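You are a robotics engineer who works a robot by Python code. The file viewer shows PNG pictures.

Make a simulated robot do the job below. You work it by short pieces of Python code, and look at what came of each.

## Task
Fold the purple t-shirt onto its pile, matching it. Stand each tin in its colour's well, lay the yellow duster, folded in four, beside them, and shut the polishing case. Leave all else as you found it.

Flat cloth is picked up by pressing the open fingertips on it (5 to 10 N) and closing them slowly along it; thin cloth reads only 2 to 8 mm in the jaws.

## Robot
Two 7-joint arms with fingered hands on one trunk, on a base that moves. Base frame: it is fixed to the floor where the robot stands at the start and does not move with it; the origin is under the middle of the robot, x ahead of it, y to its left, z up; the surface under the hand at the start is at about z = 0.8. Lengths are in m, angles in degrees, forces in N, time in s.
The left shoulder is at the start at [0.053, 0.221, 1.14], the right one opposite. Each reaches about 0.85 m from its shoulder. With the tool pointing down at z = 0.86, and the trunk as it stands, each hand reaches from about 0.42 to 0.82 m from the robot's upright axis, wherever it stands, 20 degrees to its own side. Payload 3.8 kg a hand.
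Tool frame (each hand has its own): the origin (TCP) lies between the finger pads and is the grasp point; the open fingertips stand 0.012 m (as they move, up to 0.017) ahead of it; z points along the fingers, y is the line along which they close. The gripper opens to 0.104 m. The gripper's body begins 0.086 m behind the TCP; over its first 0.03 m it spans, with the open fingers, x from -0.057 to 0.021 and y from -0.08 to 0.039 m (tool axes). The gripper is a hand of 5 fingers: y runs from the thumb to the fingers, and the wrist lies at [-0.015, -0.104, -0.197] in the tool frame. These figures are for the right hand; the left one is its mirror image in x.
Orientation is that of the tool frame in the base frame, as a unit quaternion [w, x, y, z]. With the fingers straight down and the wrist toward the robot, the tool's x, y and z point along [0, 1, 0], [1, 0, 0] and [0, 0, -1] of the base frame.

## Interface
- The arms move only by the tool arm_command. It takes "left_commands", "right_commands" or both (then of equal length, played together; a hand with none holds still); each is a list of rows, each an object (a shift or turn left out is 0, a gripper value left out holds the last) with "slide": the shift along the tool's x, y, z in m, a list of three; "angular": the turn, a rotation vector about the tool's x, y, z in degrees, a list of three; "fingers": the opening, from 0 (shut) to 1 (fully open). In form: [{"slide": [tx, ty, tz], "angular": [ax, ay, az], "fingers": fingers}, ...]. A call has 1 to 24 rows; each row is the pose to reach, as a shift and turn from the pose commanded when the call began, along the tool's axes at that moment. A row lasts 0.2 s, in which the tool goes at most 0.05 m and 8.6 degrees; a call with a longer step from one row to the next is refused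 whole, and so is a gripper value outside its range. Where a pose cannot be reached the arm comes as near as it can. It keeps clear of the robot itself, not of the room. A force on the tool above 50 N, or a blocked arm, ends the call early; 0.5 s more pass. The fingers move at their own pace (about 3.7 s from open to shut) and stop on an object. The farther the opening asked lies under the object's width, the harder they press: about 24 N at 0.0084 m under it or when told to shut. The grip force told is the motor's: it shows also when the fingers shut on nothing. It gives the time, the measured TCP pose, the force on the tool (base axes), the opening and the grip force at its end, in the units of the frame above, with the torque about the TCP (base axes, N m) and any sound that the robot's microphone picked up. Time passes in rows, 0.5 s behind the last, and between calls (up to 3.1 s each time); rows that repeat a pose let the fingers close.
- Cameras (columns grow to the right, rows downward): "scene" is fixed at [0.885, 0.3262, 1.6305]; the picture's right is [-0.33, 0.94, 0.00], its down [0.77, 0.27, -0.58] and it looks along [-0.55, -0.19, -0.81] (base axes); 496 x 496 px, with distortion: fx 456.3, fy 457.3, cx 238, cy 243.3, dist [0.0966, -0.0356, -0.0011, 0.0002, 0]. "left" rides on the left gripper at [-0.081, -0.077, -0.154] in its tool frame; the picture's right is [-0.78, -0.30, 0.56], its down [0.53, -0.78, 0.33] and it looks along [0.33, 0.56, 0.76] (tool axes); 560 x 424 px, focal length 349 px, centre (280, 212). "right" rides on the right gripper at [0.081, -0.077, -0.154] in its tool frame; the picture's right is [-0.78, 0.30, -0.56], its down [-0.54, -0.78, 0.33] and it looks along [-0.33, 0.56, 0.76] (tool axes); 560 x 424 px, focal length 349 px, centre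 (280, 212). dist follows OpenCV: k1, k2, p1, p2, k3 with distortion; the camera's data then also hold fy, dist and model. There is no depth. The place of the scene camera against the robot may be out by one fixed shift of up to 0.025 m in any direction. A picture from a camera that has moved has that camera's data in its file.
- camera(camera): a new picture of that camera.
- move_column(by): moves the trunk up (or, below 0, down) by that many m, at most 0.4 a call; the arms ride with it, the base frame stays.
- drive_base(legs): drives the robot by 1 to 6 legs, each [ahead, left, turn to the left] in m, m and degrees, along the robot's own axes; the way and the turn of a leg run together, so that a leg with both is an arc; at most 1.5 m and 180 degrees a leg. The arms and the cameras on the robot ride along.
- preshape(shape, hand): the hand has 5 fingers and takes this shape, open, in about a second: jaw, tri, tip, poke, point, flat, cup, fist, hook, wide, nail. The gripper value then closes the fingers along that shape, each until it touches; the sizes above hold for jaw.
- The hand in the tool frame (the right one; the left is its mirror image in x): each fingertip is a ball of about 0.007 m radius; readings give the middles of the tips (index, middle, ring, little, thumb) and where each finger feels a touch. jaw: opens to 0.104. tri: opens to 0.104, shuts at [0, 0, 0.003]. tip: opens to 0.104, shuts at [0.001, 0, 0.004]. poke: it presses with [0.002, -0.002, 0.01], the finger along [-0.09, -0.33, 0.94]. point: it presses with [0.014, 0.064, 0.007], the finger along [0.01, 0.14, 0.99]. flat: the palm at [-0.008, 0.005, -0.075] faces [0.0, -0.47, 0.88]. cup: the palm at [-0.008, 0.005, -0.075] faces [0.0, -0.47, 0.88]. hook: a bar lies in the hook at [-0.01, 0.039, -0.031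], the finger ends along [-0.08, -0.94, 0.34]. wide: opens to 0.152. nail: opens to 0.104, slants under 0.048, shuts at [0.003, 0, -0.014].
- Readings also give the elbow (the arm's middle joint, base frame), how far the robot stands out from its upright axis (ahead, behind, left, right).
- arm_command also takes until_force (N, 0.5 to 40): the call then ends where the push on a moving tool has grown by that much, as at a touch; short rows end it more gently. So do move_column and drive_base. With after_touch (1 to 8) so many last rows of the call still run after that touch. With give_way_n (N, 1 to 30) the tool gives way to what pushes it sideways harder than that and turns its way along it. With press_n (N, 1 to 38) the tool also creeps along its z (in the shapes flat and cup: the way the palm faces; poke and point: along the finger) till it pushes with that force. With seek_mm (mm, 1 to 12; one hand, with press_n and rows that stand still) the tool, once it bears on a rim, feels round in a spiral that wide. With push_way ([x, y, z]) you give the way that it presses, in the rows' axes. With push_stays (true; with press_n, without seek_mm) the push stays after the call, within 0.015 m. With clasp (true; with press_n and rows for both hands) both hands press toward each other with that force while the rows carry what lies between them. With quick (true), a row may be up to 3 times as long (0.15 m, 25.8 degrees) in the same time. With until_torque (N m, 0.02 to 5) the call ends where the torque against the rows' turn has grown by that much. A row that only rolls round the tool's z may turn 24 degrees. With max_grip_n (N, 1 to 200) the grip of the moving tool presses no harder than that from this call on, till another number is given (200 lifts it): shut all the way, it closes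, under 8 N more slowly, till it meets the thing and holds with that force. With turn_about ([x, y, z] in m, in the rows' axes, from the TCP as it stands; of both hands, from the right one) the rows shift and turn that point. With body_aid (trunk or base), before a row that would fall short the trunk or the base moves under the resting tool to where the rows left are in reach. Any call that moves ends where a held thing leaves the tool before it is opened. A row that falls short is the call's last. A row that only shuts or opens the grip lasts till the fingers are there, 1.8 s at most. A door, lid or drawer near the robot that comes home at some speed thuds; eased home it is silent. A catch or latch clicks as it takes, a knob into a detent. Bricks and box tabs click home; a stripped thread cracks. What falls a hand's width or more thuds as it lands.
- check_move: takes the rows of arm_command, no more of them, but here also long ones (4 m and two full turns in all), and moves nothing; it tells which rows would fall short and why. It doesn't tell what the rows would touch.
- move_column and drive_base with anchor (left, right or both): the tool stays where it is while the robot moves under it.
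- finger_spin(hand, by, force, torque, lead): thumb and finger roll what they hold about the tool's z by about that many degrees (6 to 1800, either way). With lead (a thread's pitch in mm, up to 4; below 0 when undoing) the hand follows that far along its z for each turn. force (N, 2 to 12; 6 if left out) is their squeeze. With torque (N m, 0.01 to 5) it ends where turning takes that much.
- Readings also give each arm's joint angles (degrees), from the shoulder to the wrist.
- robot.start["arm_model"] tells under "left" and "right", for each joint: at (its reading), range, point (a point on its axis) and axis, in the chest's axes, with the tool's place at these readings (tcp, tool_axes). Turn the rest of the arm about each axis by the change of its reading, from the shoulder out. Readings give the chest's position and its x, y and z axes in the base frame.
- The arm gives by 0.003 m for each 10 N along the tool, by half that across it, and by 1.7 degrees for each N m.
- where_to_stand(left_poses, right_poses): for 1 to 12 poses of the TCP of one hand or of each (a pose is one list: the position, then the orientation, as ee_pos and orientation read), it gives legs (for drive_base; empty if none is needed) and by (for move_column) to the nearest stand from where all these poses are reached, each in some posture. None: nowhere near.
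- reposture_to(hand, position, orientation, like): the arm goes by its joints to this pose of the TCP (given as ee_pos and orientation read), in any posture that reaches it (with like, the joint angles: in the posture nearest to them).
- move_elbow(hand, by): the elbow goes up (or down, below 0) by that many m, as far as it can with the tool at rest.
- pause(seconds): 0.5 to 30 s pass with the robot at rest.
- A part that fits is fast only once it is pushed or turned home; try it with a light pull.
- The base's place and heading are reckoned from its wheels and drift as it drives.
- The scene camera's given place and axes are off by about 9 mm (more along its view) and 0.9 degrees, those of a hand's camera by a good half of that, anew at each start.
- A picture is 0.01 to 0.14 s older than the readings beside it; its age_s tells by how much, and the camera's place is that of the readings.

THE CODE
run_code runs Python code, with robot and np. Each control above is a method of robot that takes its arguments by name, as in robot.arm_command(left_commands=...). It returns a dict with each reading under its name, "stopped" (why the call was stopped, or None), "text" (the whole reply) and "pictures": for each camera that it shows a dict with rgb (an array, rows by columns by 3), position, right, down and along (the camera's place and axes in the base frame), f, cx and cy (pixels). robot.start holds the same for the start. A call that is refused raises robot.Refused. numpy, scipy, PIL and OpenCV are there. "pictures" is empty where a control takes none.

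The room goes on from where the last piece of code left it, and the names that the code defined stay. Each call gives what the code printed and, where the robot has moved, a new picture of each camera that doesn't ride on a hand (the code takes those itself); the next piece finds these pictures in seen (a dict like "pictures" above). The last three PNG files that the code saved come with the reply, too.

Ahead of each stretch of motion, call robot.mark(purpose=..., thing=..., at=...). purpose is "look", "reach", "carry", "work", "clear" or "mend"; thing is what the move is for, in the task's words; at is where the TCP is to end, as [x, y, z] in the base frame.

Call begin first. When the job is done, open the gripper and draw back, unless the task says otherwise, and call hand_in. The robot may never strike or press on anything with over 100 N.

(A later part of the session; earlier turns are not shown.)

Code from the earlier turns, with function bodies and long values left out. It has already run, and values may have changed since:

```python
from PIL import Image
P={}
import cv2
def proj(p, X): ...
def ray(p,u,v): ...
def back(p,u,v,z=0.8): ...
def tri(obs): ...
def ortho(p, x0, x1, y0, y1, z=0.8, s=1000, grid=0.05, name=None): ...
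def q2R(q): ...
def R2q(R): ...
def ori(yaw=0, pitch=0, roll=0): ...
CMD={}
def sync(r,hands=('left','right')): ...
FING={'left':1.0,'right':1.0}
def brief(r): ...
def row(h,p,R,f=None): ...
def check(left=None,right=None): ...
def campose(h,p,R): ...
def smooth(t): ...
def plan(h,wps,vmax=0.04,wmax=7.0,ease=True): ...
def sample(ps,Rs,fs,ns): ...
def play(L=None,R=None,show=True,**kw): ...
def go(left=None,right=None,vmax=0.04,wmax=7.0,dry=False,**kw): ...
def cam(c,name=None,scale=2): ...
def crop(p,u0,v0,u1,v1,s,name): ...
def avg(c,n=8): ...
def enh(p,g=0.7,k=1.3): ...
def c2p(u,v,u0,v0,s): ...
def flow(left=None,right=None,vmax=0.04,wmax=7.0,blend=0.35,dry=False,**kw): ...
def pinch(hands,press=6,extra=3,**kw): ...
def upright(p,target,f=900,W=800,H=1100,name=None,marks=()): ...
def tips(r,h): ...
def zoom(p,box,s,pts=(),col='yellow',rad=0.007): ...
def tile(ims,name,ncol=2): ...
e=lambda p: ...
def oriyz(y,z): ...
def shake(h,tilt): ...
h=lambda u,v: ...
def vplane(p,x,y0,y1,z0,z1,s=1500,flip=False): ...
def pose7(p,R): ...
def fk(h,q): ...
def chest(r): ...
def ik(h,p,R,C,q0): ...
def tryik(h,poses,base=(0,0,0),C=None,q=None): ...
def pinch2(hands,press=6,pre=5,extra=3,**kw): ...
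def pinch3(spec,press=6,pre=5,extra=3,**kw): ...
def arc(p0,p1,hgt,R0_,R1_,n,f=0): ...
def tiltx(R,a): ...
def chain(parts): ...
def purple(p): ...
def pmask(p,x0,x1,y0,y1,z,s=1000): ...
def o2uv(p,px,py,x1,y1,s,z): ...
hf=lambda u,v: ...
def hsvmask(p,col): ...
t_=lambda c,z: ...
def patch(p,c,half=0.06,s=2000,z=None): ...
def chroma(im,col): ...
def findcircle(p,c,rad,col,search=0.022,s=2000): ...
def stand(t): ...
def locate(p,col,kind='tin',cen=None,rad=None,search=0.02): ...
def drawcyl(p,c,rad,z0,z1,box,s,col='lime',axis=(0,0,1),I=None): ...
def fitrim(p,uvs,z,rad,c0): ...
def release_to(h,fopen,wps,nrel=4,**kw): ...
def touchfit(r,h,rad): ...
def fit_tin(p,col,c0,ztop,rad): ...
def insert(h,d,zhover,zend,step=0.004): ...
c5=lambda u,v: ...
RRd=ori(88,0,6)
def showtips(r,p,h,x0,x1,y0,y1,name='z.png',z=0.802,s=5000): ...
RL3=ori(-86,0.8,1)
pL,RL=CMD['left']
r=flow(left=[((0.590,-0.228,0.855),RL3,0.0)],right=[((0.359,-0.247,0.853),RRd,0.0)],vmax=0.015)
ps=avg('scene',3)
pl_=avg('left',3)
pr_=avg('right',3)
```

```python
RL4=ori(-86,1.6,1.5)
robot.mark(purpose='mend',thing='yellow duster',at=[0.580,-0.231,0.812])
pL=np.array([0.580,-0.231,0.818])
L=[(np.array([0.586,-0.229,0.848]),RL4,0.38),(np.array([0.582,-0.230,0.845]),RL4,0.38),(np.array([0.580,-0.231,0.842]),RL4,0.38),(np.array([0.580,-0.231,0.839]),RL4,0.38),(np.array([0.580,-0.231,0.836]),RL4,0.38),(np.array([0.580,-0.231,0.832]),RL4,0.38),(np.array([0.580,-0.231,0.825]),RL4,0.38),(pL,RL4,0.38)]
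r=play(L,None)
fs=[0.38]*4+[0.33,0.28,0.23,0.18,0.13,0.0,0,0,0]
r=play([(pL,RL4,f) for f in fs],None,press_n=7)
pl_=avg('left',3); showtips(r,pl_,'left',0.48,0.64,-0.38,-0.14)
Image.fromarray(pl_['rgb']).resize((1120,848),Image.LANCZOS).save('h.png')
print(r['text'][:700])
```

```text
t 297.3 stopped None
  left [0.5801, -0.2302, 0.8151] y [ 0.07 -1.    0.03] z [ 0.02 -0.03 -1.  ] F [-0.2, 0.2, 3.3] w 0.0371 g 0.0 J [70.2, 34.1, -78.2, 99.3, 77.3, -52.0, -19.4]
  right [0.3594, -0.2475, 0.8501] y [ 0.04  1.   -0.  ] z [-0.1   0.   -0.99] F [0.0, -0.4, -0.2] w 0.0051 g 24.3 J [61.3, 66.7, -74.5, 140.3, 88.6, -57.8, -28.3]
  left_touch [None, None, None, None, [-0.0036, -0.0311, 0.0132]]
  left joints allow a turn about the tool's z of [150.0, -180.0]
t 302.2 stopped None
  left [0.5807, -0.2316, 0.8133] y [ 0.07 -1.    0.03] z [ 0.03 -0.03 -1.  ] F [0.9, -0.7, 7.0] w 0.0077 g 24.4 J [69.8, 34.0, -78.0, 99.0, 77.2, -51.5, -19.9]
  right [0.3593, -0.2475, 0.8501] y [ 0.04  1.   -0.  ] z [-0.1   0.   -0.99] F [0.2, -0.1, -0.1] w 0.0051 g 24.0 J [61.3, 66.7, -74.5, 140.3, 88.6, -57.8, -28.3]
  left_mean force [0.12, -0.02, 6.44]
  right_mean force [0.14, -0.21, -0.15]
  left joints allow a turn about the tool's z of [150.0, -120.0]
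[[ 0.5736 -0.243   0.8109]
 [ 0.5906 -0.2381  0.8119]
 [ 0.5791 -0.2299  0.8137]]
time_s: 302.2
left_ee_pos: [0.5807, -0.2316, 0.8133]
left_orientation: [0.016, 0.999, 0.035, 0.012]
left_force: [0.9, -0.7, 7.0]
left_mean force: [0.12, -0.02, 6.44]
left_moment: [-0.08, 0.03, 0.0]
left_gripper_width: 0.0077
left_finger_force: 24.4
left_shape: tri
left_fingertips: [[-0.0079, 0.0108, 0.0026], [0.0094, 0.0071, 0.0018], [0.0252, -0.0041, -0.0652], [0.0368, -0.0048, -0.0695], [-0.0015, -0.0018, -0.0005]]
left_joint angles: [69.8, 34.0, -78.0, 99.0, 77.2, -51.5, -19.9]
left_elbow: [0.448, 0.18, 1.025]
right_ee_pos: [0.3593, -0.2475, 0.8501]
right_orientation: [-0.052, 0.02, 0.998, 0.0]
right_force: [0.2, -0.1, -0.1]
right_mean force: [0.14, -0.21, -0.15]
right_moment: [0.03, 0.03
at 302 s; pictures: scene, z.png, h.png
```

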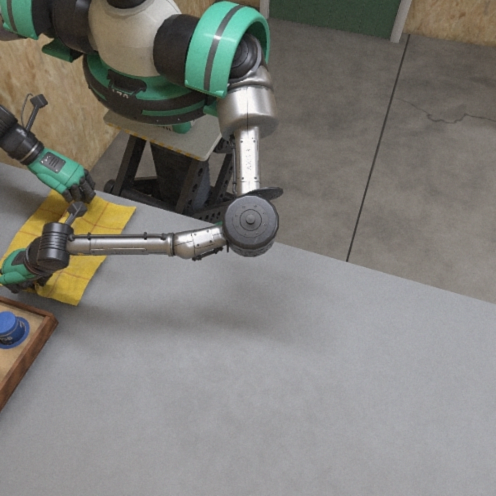

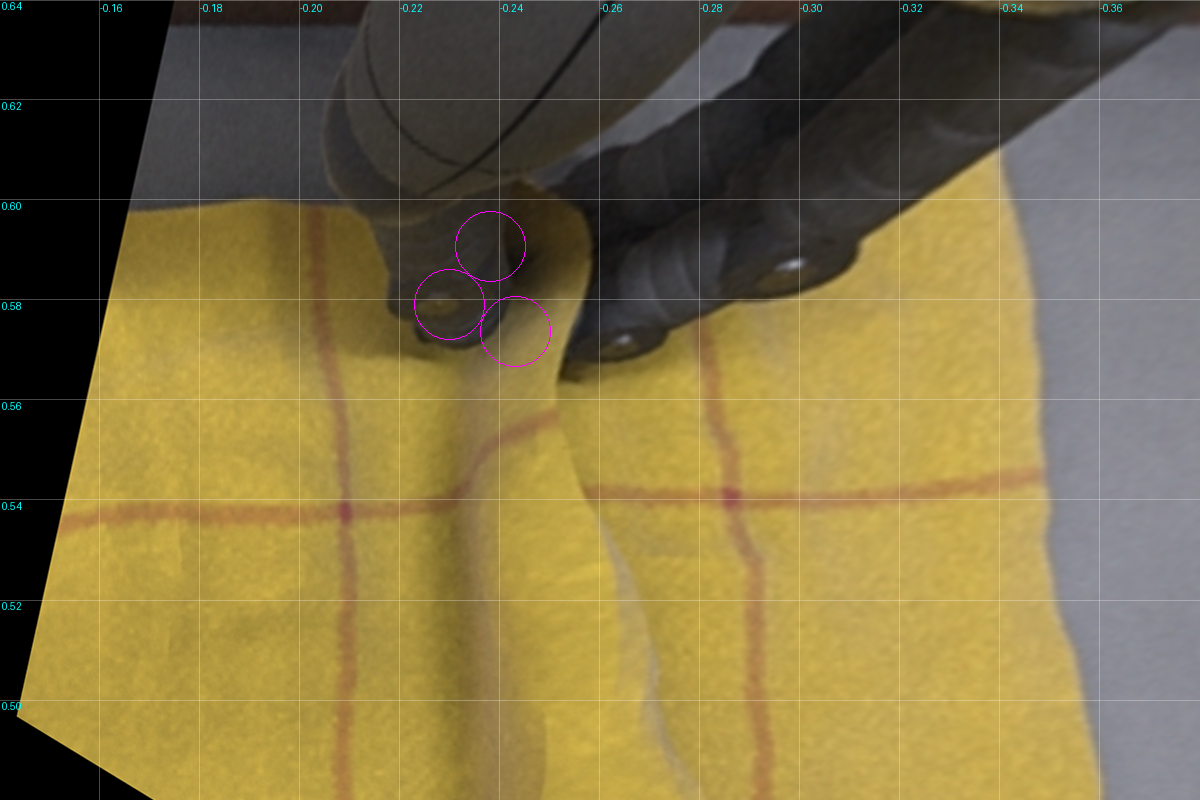

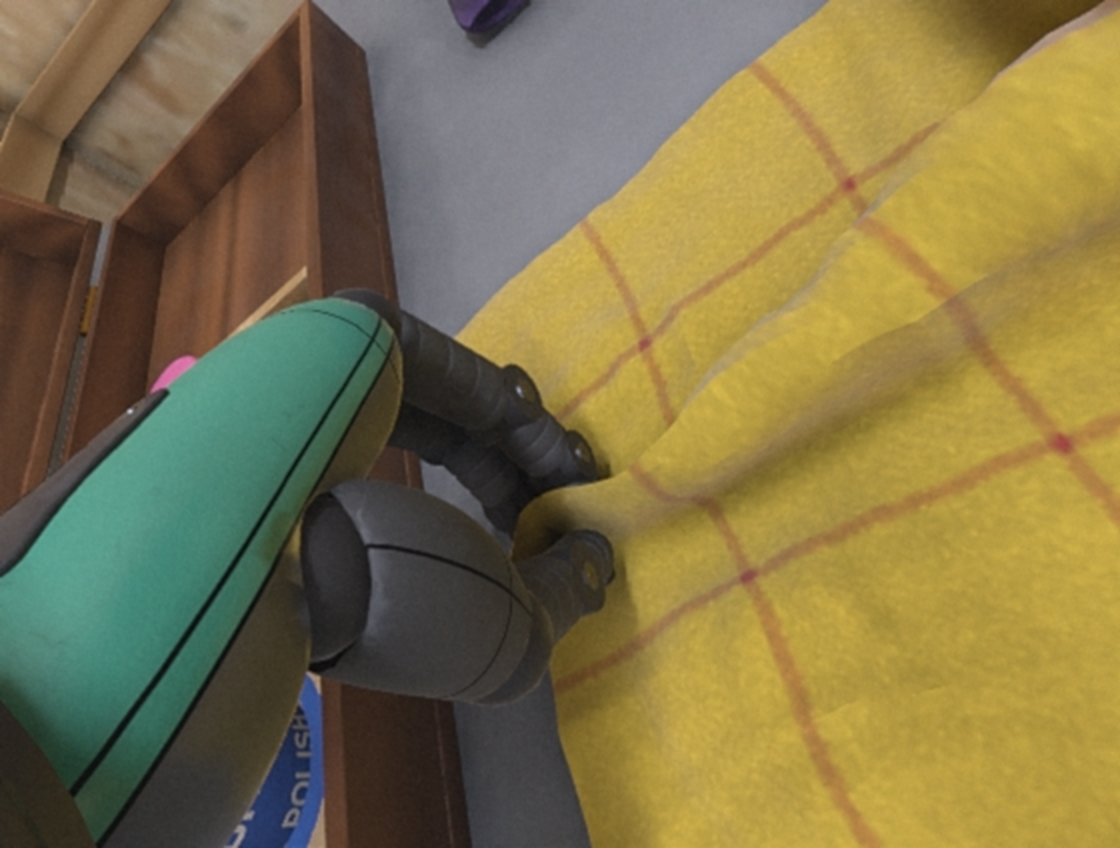

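```python
RL5=ori(-90,3,1.5); RR5=ori(88,0,6)
Lw=[((0.583,-0.229,0.86),RL4,0),((0.592,-0.215,0.955),RL5,0),((0.615,-0.15,0.975),RL5,0),((0.680,-0.115,0.955),RL5,0)]
Rw=[((0.359,-0.243,0.875),RRd,0),((0.365,-0.222,0.965),RR5,0),((0.387,-0.15,0.985),RR5,0),((0.452,-0.115,0.967),RR5,0)]
D=flow(left=Lw,right=Rw,dry=True,vmax=0.025)
print(len(D['left']))
r_=check(left=D['left'][:24],right=D['right'][:24])
RL6=ori(-90,25,1.5); RR6=ori(88,-5,6)
Lw2=[((0.680,-0.06,0.895),ori(-90,8,1.5),0),((0.680,-0.005,0.85),ori(-90,18,1.5),0),((0.680,0.035,0.826),RL6,0)]
Rw2=[((0.452,-0.06,0.905),RR5,0),((0.452,0.0,0.855),ori(88,-3,6),0),((0.452,0.047,0.822),RR6,0)]
r_=check(left=Lw+Lw2,right=Rw+Rw2)
```

```text
14
every row is in reach
left fingertips at the last pose, as now bent (base frame): [[0.672, -0.126, 0.95], [0.689, -0.122, 0.951], [0.703, -0.108, 1.019], [0.715, -0.107, 1.023], [0.678, -0.113, 0.953]]
right fingertips at the last pose, as now bent (base frame): [[0.444, -0.107, 0.961], [0.462, -0.107, 0.961], [0.483, -0.121, 1.026], [0.496, -0.121, 1.029], [0.453, -0.118, 0.963]]
every row is in reach
left fingertips at the last pose, as now bent (base frame): [[0.672, 0.024, 0.826], [0.689, 0.028, 0.826], [0.703, 0.067, 0.883], [0.715, 0.07, 0.887], [0.678, 0.038, 0.824]]
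right fingertips at the last pose, as now bent (base frame): [[0.444, 0.055, 0.815], [0.462, 0.054, 0.814], [0.484, 0.046, 0.88], [0.496, 0.046, 0.884], [0.453, 0.044, 0.817]]
at 302 s; pictures: scene
```

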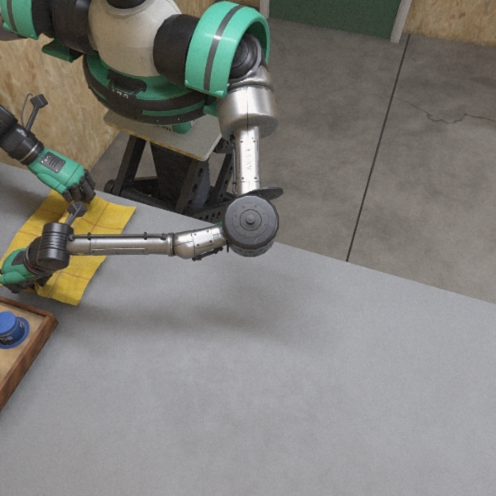

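```python
robot.mark(purpose='work',thing='yellow duster',at=[0.680,-0.115,0.955])
r=flow(left=Lw,right=Rw,vmax=0.025)
ps=avg('scene',3); pl_=avg('left',3); pr_=avg('right',3); P['D3']=(ps,pl_,pr_)
tile([Image.fromarray(pl_['rgb']).resize((840,636),Image.LANCZOS),Image.fromarray(pr_['rgb']).resize((840,636),Image.LANCZOS)],'h.png')
Image.fromarray(ps['rgb'][150:400,0:250]).resize((1000,1000),Image.LANCZOS).save('s.png')
```

```text
t 305.5 stopped None
  left [0.6797, -0.1151, 0.9519] y [-0.   -1.    0.05] z [ 0.02 -0.05 -1.  ] F [-0.1, 0.2, 0.6] w 0.0068 g 23.7 J [79.5, 41.7, -63.0, 86.2, 100.8, -72.5, -44.2]
  right [0.4526, -0.1151, 0.9637] y [ 0.04  1.   -0.01] z [-0.1  -0.   -0.99] F [0.2, -0.1, 0.2] w 0.0051 g 23.4 J [81.2, 29.9, -70.8, 117.8, 93.6, -70.8, -9.8]
  left joints allow a turn about the tool's z of [120.0, -210.0]
  right joints allow a turn about the tool's z of [200.0, -160.0]
at 306 s; pictures: scene, h.png, s.png
```

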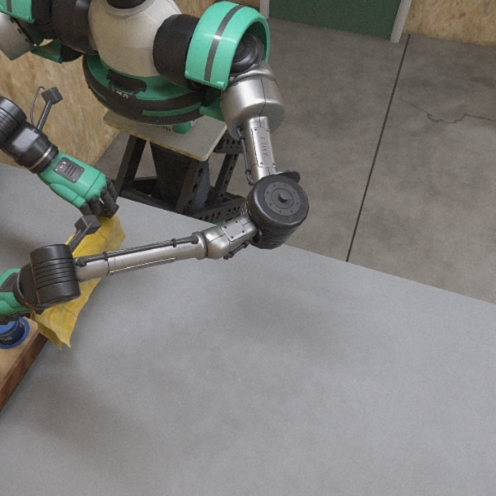

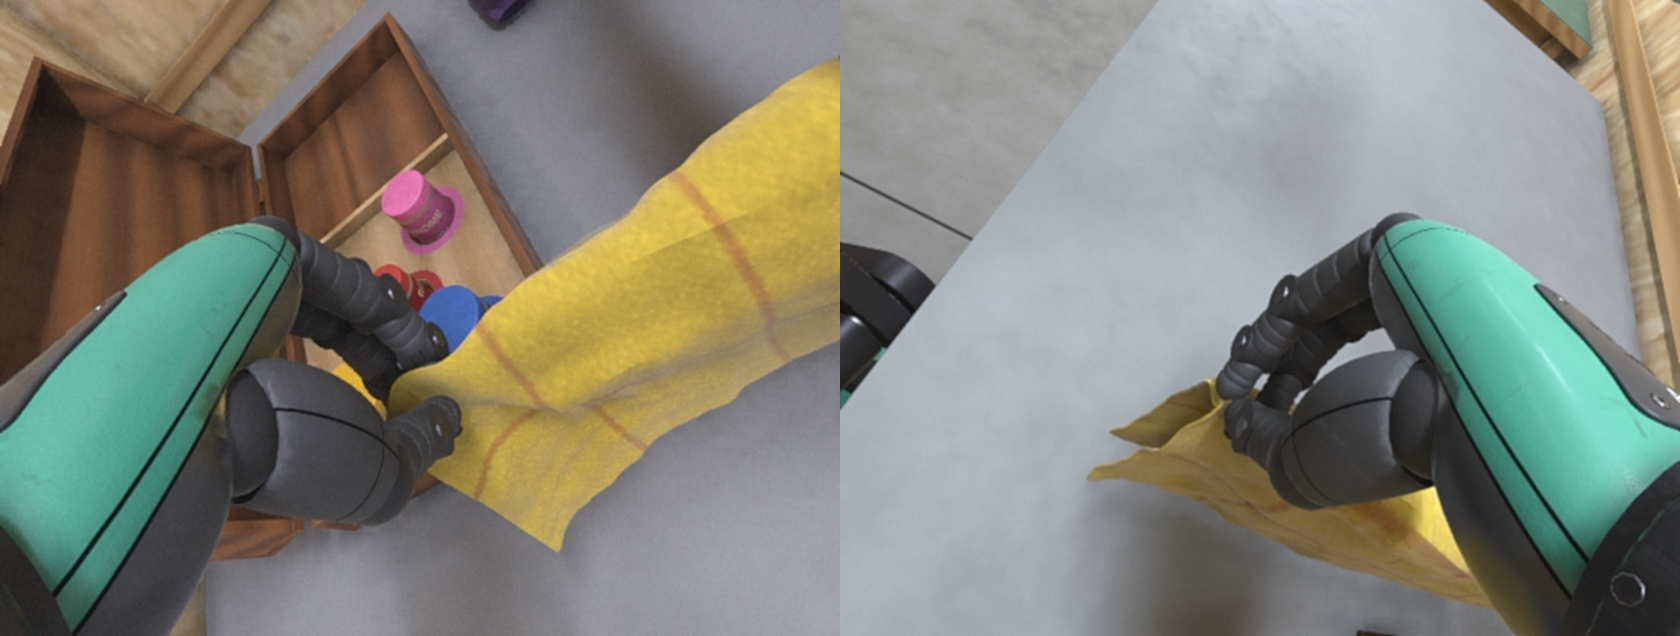

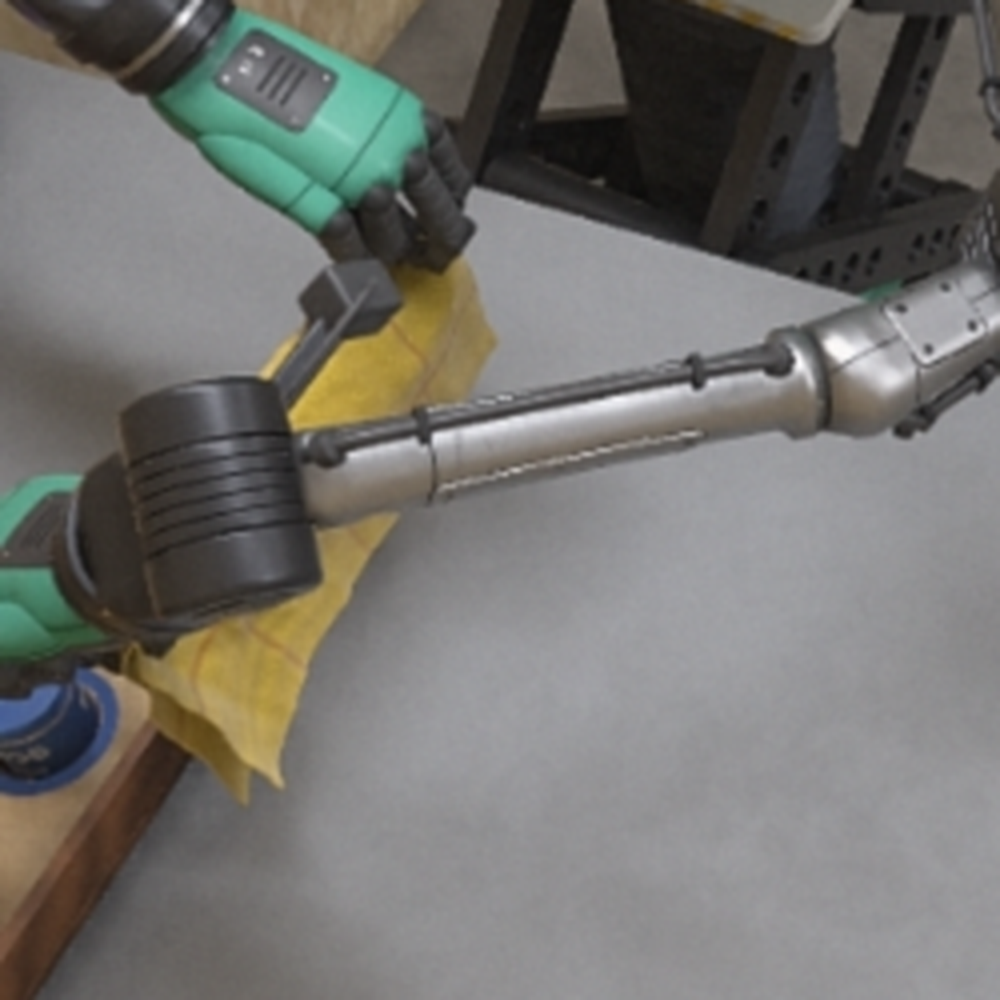

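```python
Lw2=[((0.680,-0.090,0.915),ori(-90,5,1.5),0),((0.680,-0.040,0.886),ori(-90,12,1.5),0),((0.680,0.003,0.85),ori(-90,20,1.5),0),((0.680,0.036,0.824),RL6,0)]
Rw2=[((0.452,-0.090,0.930),RR5,0),((0.452,-0.038,0.898),RR5,0),((0.452,0.010,0.855),ori(88,-3,6),0),((0.452,0.048,0.822),RR6,0)]
robot.mark(purpose='work',thing='yellow duster',at=[0.680,0.036,0.824])
r=flow(left=Lw2,right=Rw2,vmax=0.02)
ps=avg('scene',3); pl_=avg('left',3); pr_=avg('right',3); P['D4']=(ps,pl_,pr_)
tile([Image.fromarray(pl_['rgb']).resize((840,636),Image.LANCZOS),Image.fromarray(pr_['rgb']).resize((840,636),Image.LANCZOS)],'h.png')
tile([ortho(p,0.38,0.76,-0.18,0.17,0.804,1500,0.05) for p in (pl_,pr_,ps)],'o.png',3)
```

```text
t 309.1 stopped None
  left [0.6799, 0.0372, 0.8222] y [ 0.   -0.91  0.41] z [ 0.03 -0.41 -0.91] F [0.1, 0.2, 0.6] w 0.0067 g 24.0 J [52.3, 55.6, -51.3, 71.1, 130.5, -69.8, -91.2]
  right [0.4524, 0.0477, 0.8184] y [ 0.04  1.   -0.09] z [-0.11 -0.09 -0.99] F [0.4, -0.2, 0.1] w 0.0042 g 23.6 J [74.6, -2.1, -88.6, 88.1, 75.4, -60.3, -6.4]
  left joints allow a turn about the tool's z of [100.0, -50.0]
  right joints allow a turn about the tool's z of [100.0, -60.0]
at 309 s; pictures: scene, h.png, o.png
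```

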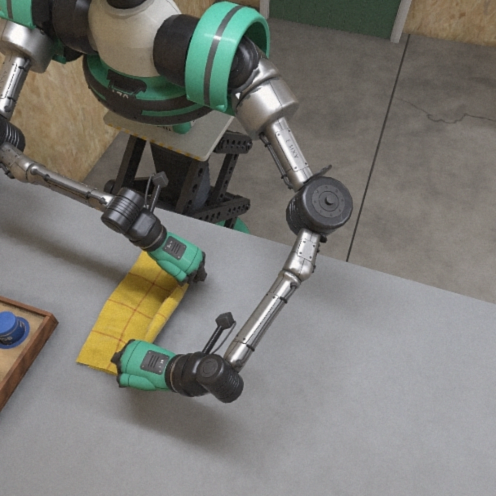

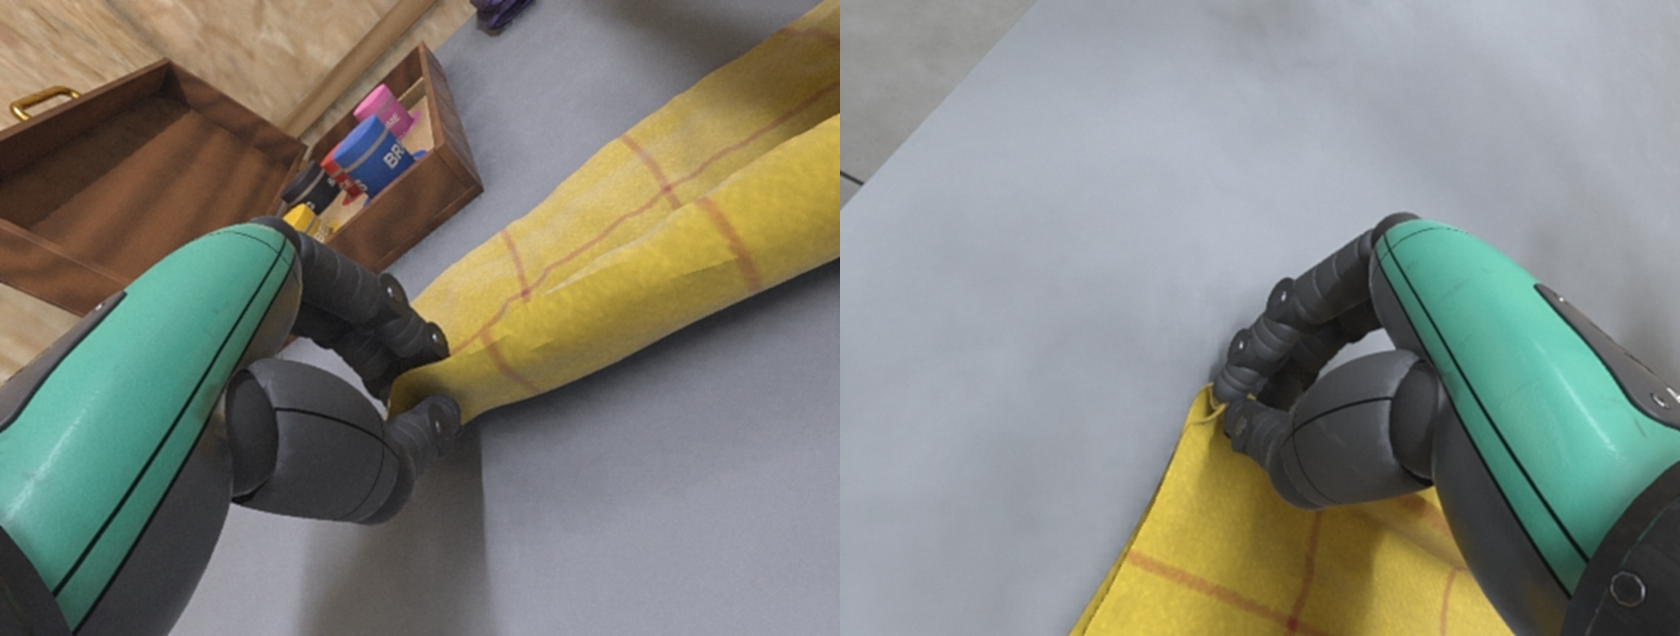

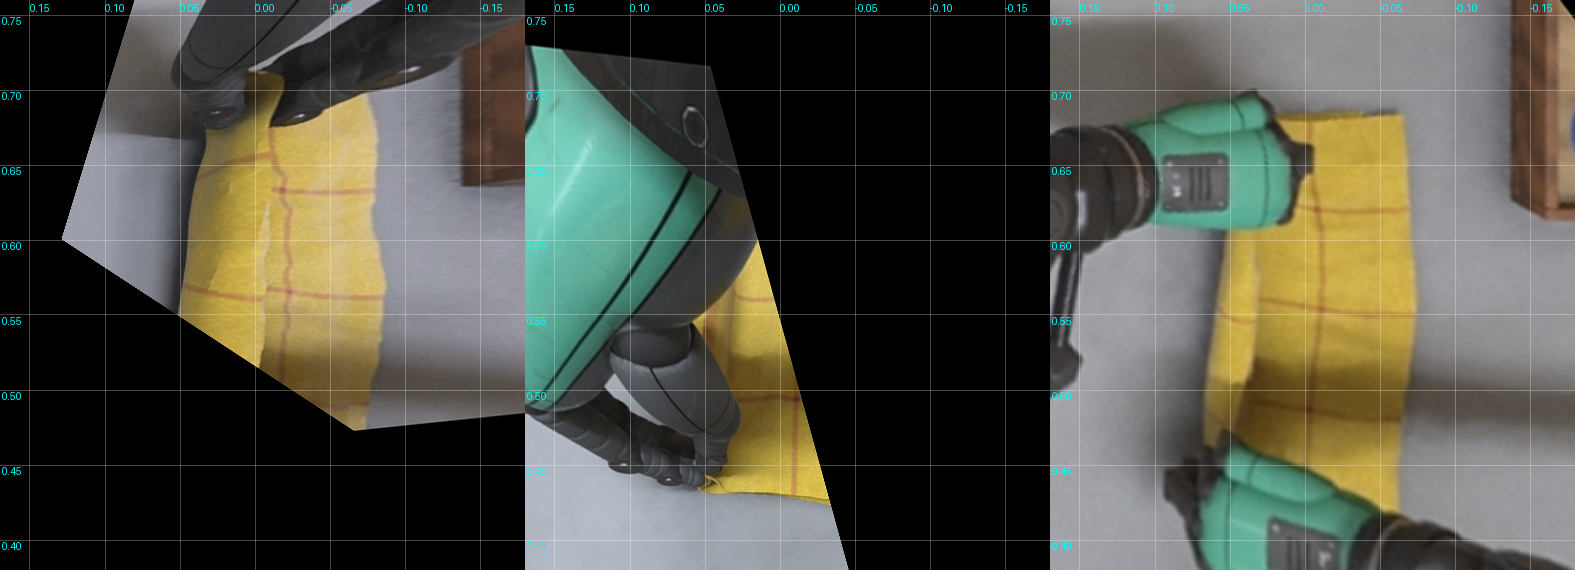

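```python
import io,contextlib
def ok(left=None,right=None):
    b=io.StringIO()
    with contextlib.redirect_stdout(b): r_=check(left=left,right=right)
    return r_['text']
for sep in (0.105,0.095,0.085):
  for yw,ro in ((15,8),(22,8),(15,14),(22,14),(30,8),(8,14),(0,18),(10,18)):
    RLq=ori(-yw,1.5,-ro); RRq=ori(yw,1.5,ro)
    Lq=[((0.68,0.065,0.83),RL6),((0.66,0.075,0.88),ori(-70,10,0)),((0.564,sep/2+0.02,0.88),RLq),((0.564,sep/2,0.85),RLq),((0.564,sep/2,0.813),RLq)]
    Rq=[((0.452,0.065,0.825),RR6),((0.47,0.0,0.88),ori(65,0,6)),((0.564,-sep/2-0.02,0.88),RRq),((0.564,-sep/2,0.85),RRq),((0.564,-sep/2,0.813),RRq)]
    t=ok(Lq,Rq)
    print(sep,yw,ro,t[:230].replace('\n',' | ') if not t.startswith('every') else 'OK')
```

```text
0.105 15 8 OK
0.105 22 8 OK
0.105 15 14 OK
0.105 22 14 OK
0.105 30 8 OK
0.105 8 14 OK
0.105 0 18 OK
0.105 10 18 OK
0.095 15 8 OK
0.095 22 8 OK
0.095 15 14 OK
0.095 22 14 OK
0.095 30 8 OK
0.095 8 14 OK
0.095 0 18 OK
0.095 10 18 OK
0.085 15 8 OK
0.085 22 8 OK
0.085 15 14 OK
0.085 22 14 OK
0.085 30 8 OK
0.085 8 14 OK
0.085 0 18 OK
0.085 10 18 OK
at 309 s; pictures: scene
```

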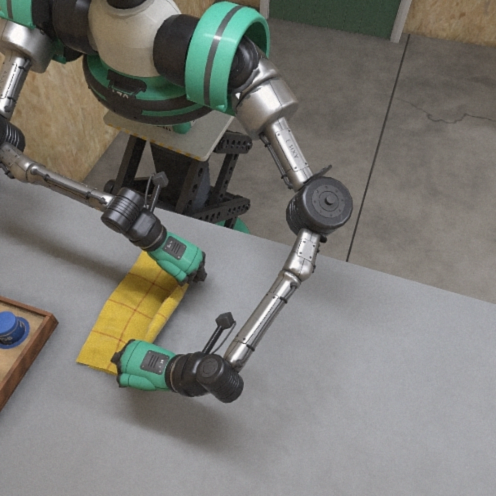

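```python
RLq=ori(-20,1.8,-11); RRq=ori(20,1.8,11)
pL,RL=CMD['left']; pR,RR=CMD['right']
sf=dict(FING); FING.update(left=0.17,right=0.17)
Lq=[((0.680,0.072,0.826),RL6,0.17),((0.668,0.095,0.865),ori(-82,18,0),0.36),((0.60,0.09,0.90),ori(-45,6,-6),0.36),((0.564,0.05,0.875),RLq,0.36)]
Rq=[((0.452,0.078,0.823),RR6,0.17),((0.452,0.085,0.865),ori(82,-3,6),0.36),((0.50,-0.03,0.90),ori(48,0,9),0.36),((0.564,-0.05,0.875),RRq,0.36)]
D=flow(left=Lq,right=Rq,dry=True,vmax=0.03); FING.update(sf)
L=[(pL,RL,0.17)]*2+D['left']; R_=[(pR,RR,0.17)]*2+D['right']
print(len(L))
def camgap(L,R_):
    out=[]
    for a,b in zip(L,R_):
        cl=a[0]+a[1].apply([-0.081,-0.077,-0.154]); cr=b[0]+b[1].apply([0.081,-0.077,-0.154])
        out.append(round(float(np.linalg.norm(cl-cr)),3))
    return out
print(camgap(L,R_))
print(ok(L[:24],R_[:24])[:300])
for a,b in zip(L,R_): print(np.round(a[0],3),np.round(b[0],3))
```

```text
17
[0.284, 0.284, 0.285, 0.285, 0.277, 0.263, 0.247, 0.231, 0.216, 0.202, 0.187, 0.167, 0.142, 0.113, 0.085, 0.067, 0.062]
every row is in reach
left fingertips at the last pose, as now bent (base frame): [[0.572, 0.037, 0.871], [0.573, 0.056, 0.871], [0.571, 0.087, 0.933], [0.575, 0.099, 0.935], [0.562, 0.048, 0.874]]
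right fingertips at the last pose, as now bent (base frame): [[0.567, -0.04, 0.87], [0.575, -0.056, 0.
[0.68  0.036 0.824] [0.452 0.048 0.822]
[0.68  0.036 0.824] [0.452 0.048 0.822]
[0.68  0.043 0.824] [0.452 0.054 0.822]
[0.679 0.061 0.828] [0.452 0.068 0.826]
[0.674 0.08  0.844] [0.452 0.078 0.842]
[0.666 0.09  0.859] [0.455 0.076 0.859]
[0.656 0.094 0.871] [0.461 0.064 0.871]
[0.644 0.093 0.877] [0.469 0.044 0.877]
[0.632 0.092 0.883] [0.477 0.024 0.883]
[0.62  0.091 0.89 ] [0.486 0.004 0.89 ]
[0.609 0.09  0.895] [ 0.495 -0.014  0.895]
[0.598 0.085 0.896] [ 0.506 -0.028  0.896]
[0.589 0.078 0.892] [ 0.52  -0.036  0.892]
[0.581 0.068 0.886] [ 0.535 -0.041  0.886]
[0.572 0.059 0.881] [ 0.55  -0.046  0.881]
[0.566 0.052 0.876] [ 0.56  -0.049  0.876]
[0.564 0.05  0.875] [ 0.564 -0.05   0.875]
at 309 s; pictures: scene
```

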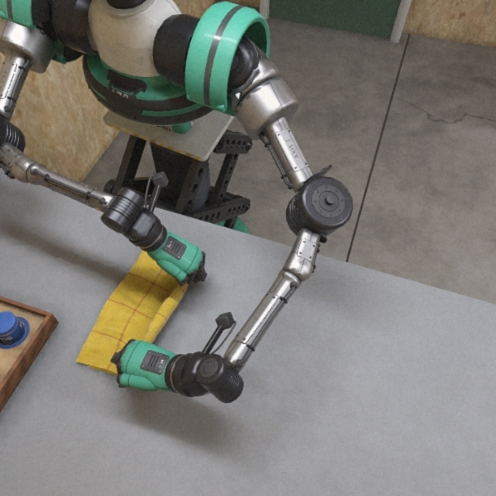

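```python
L0=[(pL,RL,0.17)]*2+[(np.array([0.680,y,z]),RL6,0.17) for y,z in((0.046,0.824),(0.059,0.824),(0.072,0.826))]
R0_=[(pR,RR,0.17)]*2+[(np.array([0.452,y,z]),RR6,0.17) for y,z in((0.056,0.822),(0.066,0.822),(0.076,0.824))]
sv=dict(CMD); sf=dict(FING); FING.update(left=0.17,right=0.17); CMD['left']=L0[-1][:2]; CMD['right']=R0_[-1][:2]
D=flow(left=Lq[1:],right=Rq[1:],dry=True,vmax=0.03); FING.update(sf); CMD.update(sv)
L=L0+D['left']; R_=R0_+D['right']
robot.mark(purpose='reach',thing='yellow duster',at=[0.564,0.05,0.875])
r=play(L,R_)
ps=avg('scene',3); pl_=avg('left',3); pr_=avg('right',3); P['D5']=(ps,pl_,pr_)
tile([Image.fromarray(pl_['rgb']).resize((840,636),Image.LANCZOS),Image.fromarray(pr_['rgb']).resize((840,636),Image.LANCZOS)],'h.png')
tile([ortho(p,0.38,0.76,-0.18,0.17,0.804,1500,0.05) for p in (pl_,pr_,ps)],'o.png',3)
```

```text
t 313.9 stopped None
  left [0.564, 0.0501, 0.8731] y [ 0.94 -0.35  0.03] z [-0.04 -0.18 -0.98] F [0.0, 0.2, 0.4] w 0.0345 g 0.2 J [42.2, 94.6, -51.9, 134.6, 61.9, -37.4, 44.5]
  right [0.5649, -0.0499, 0.872] y [0.94 0.34 0.03] z [-0.04  0.19 -0.98] F [0.0, 0.1, 0.1] w 0.0374 g 0.0 J [72.9, 16.0, -81.0, 107.3, 37.5, -71.0, 66.4]
  left joints allow a turn about the tool's z of [10.0, -130.0]
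  right joints allow a turn about the tool's z of [130.0, -160.0]
at 314 s; pictures: scene, h.png, o.png
```

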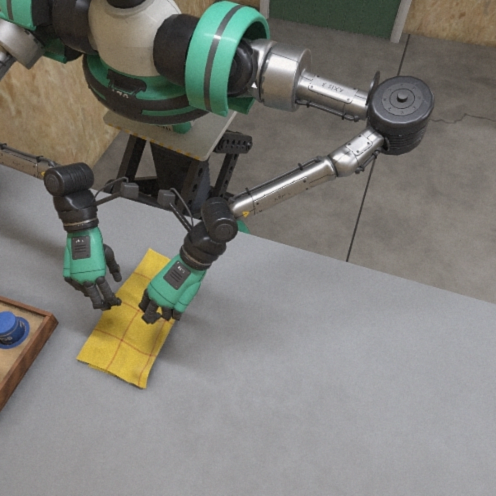

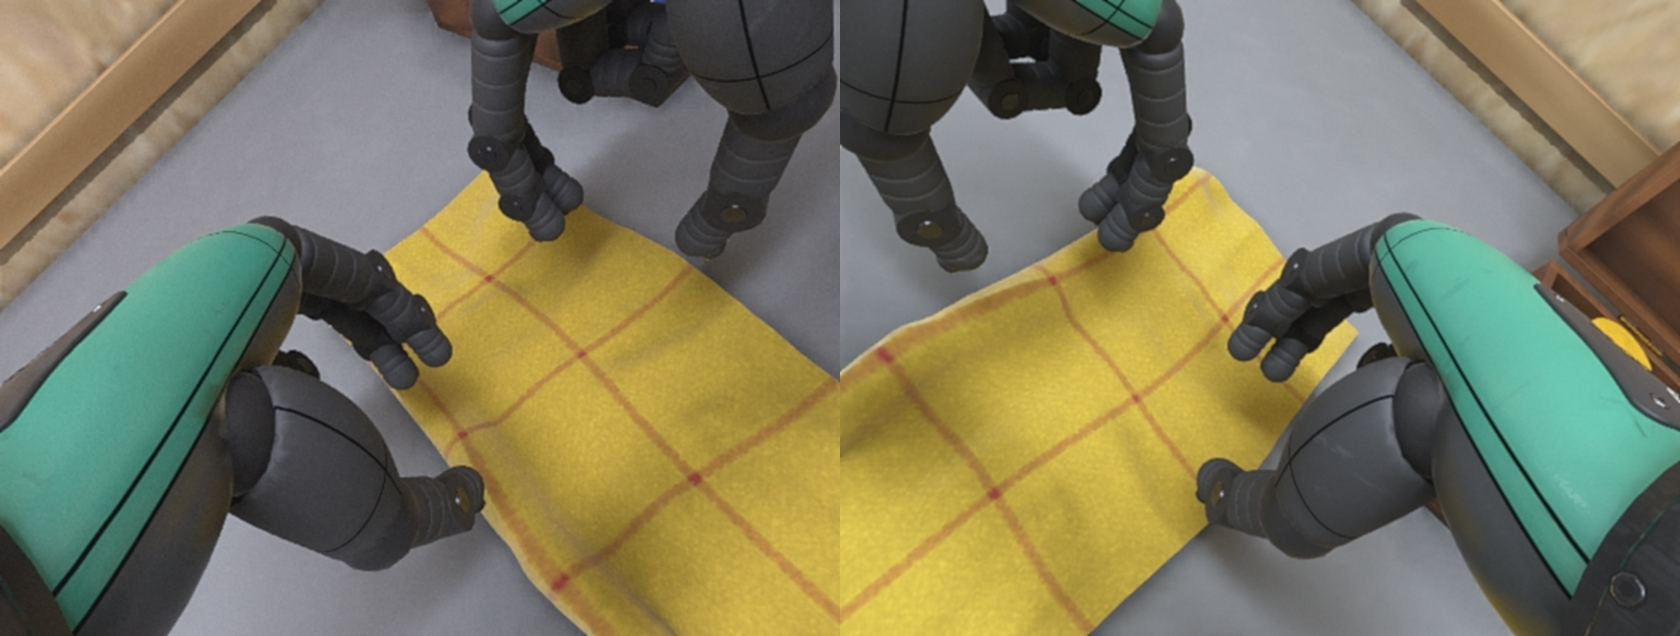

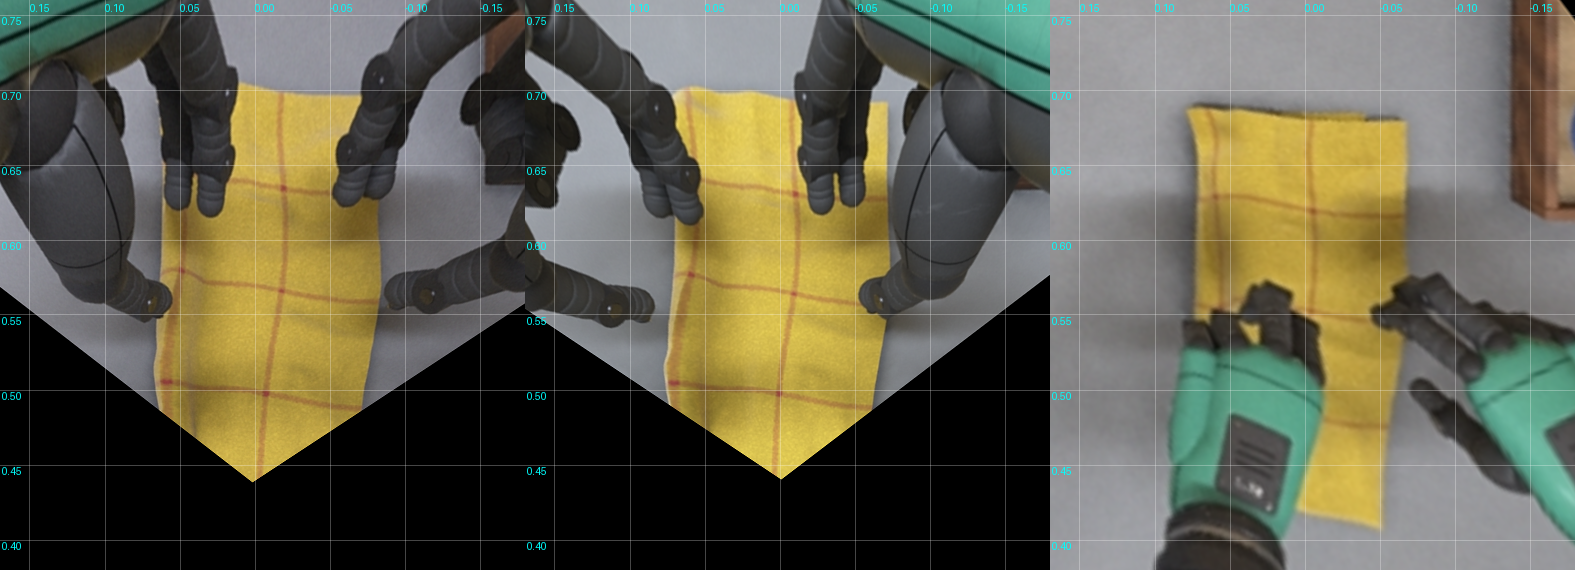

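```python
ps=avg('scene',16); pl_=avg('left',8); pr_=avg('right',8); P['D5']=(ps,pl_,pr_)
ortho(ps,0.38,0.73,-0.12,0.12,0.803,3500,0.02,'o.png')
def stretch(I):
    a=np.asarray(I).astype(float); g=a[...,0]*0.5+a[...,1]*0.5
    gb=cv2.GaussianBlur(g,(0,0),3); lo=cv2.GaussianBlur(g,(0,0),40)
    return Image.fromarray(np.clip(128+(gb-lo)*10,0,255).astype(np.uint8)).convert('RGB')
tile([ortho(p,0.43,0.72,-0.11,0.09,0.803,3000,0.02) for p in (pl_,pr_)]+[stretch(ortho(pl_,0.43,0.72,-0.11,0.09,0.803,3000,0))],'h.png',3)
for nm,(ul,vl),(ur,vr) in [('q/mid',(582,354),(1137-840,399)),('q/near',(696,479),(994-840,493)),('q/far',(490,279),(1225-840,318)),('c/mid',(463,435),(1053-840,281)),('c/near',(560,583),(884-840,354))]:
    X,e=tri([(pl_,ul/1.5,vl/1.5),(pr_,ur/1.5,vr/1.5)]); print(nm,np.round(X,4),e, np.round(back(pl_,ul/1.5,vl/1.5,0.804),4), np.round(back(pr_,ur/1.5,vr/1.5,0.804),4))
```

```text
q/mid [ 0.5541 -0.0125  0.8304] [array([0.7, 0.6]), array([ 0.6, -0.7])] [ 0.5656 -0.0181  0.804 ] [ 0.5641 -0.0103  0.804 ]
q/near [ 0.4941 -0.003   0.8309] [array([-0.6, -0.5]), array([-0.6,  0.5])] [ 0.497  -0.0073  0.804 ] [4.976e-01 7.000e-04 8.040e-01]
q/far [ 0.6123 -0.013   0.8322] [array([0.8, 0.8]), array([ 0.8, -0.9])] [ 0.6331 -0.019   0.804 ] [ 0.6308 -0.0106  0.804 ]
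c/mid [0.5629 0.0462 0.8362] [array([0.9, 0.9]), array([ 0.9, -0.9])] [0.5789 0.0487 0.804 ] [0.5768 0.0584 0.804 ]
c/near [0.4993 0.0545 0.8411] [array([0., 0.]), array([-0., -0.])] [0.5051 0.059  0.804 ] [0.5048 0.0708 0.804 ]
at 314 s; pictures: o.png, h.png
```

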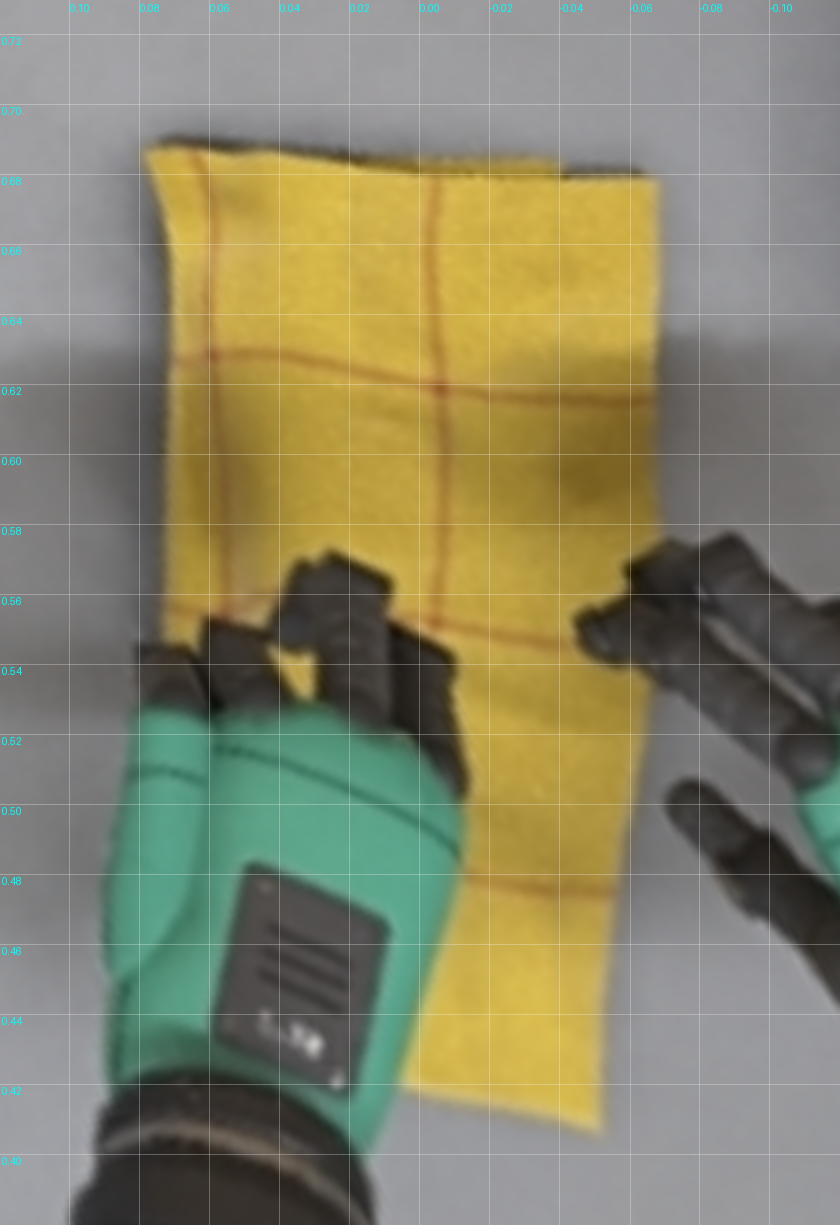

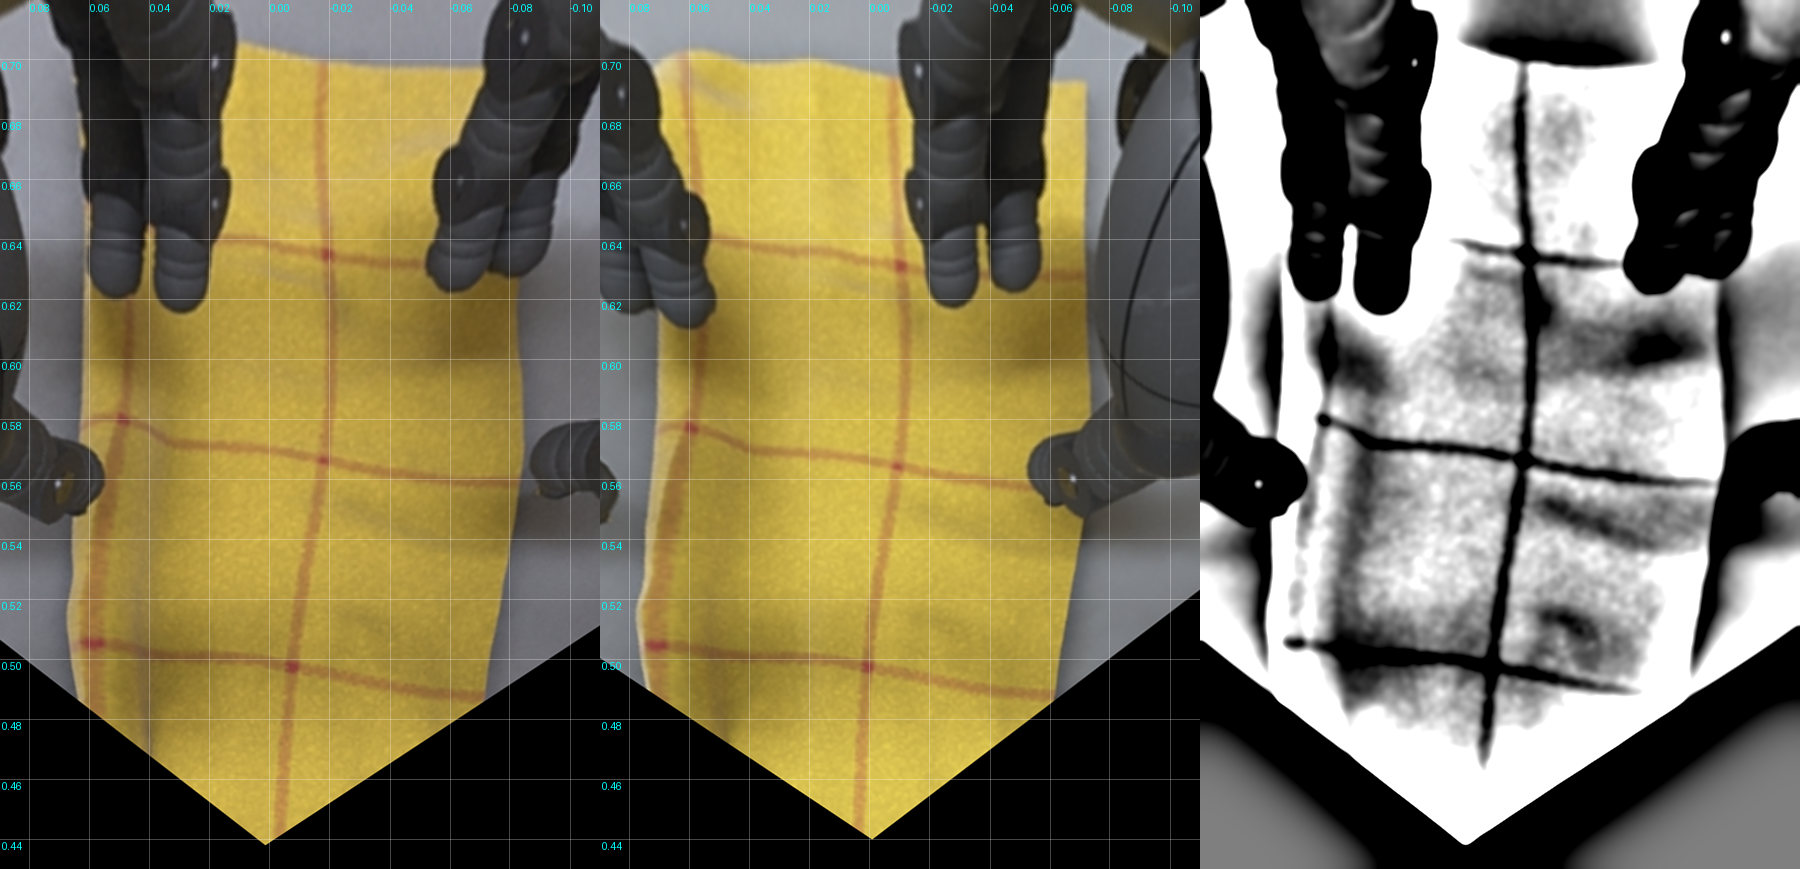

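```python
RRp=ori(6,3.5,16)
robot.mark(purpose='work',thing='yellow duster',at=[0.559,-0.046,0.812])
r=flow(right=[((0.560,-0.066,0.84),RRp,0.38),((0.559,-0.0675,0.819),RRp,0.38)],vmax=0.025)
pr_=avg('right',3); showtips(r,pr_,'right',0.48,0.66,-0.12,0.08)
```

```text
t 315.4 stopped None
  left [0.5643, 0.0504, 0.8733] y [ 0.94 -0.35  0.03] z [-0.04 -0.18 -0.98] F [0.1, 0.2, 0.5] w 0.0345 g 0.1 J [42.3, 94.7, -51.8, 134.6, 62.2, -37.4, 44.3]
  right [0.5599, -0.0676, 0.8156] y [0.99 0.11 0.06] z [ 0.03  0.27 -0.96] F [-0.1, -0.5, 0.4] w 0.0393 g 0.0 J [64.5, 19.3, -84.6, 109.6, 21.4, -70.6, 83.4]
  right joints allow a turn about the tool's z of [110.0, -50.0]
[[ 0.5861 -0.0563  0.8155]
 [ 0.5881 -0.0722  0.8107]
 [ 0.5327 -0.0693  0.8101]]
at 315 s; pictures: scene, z.png
```

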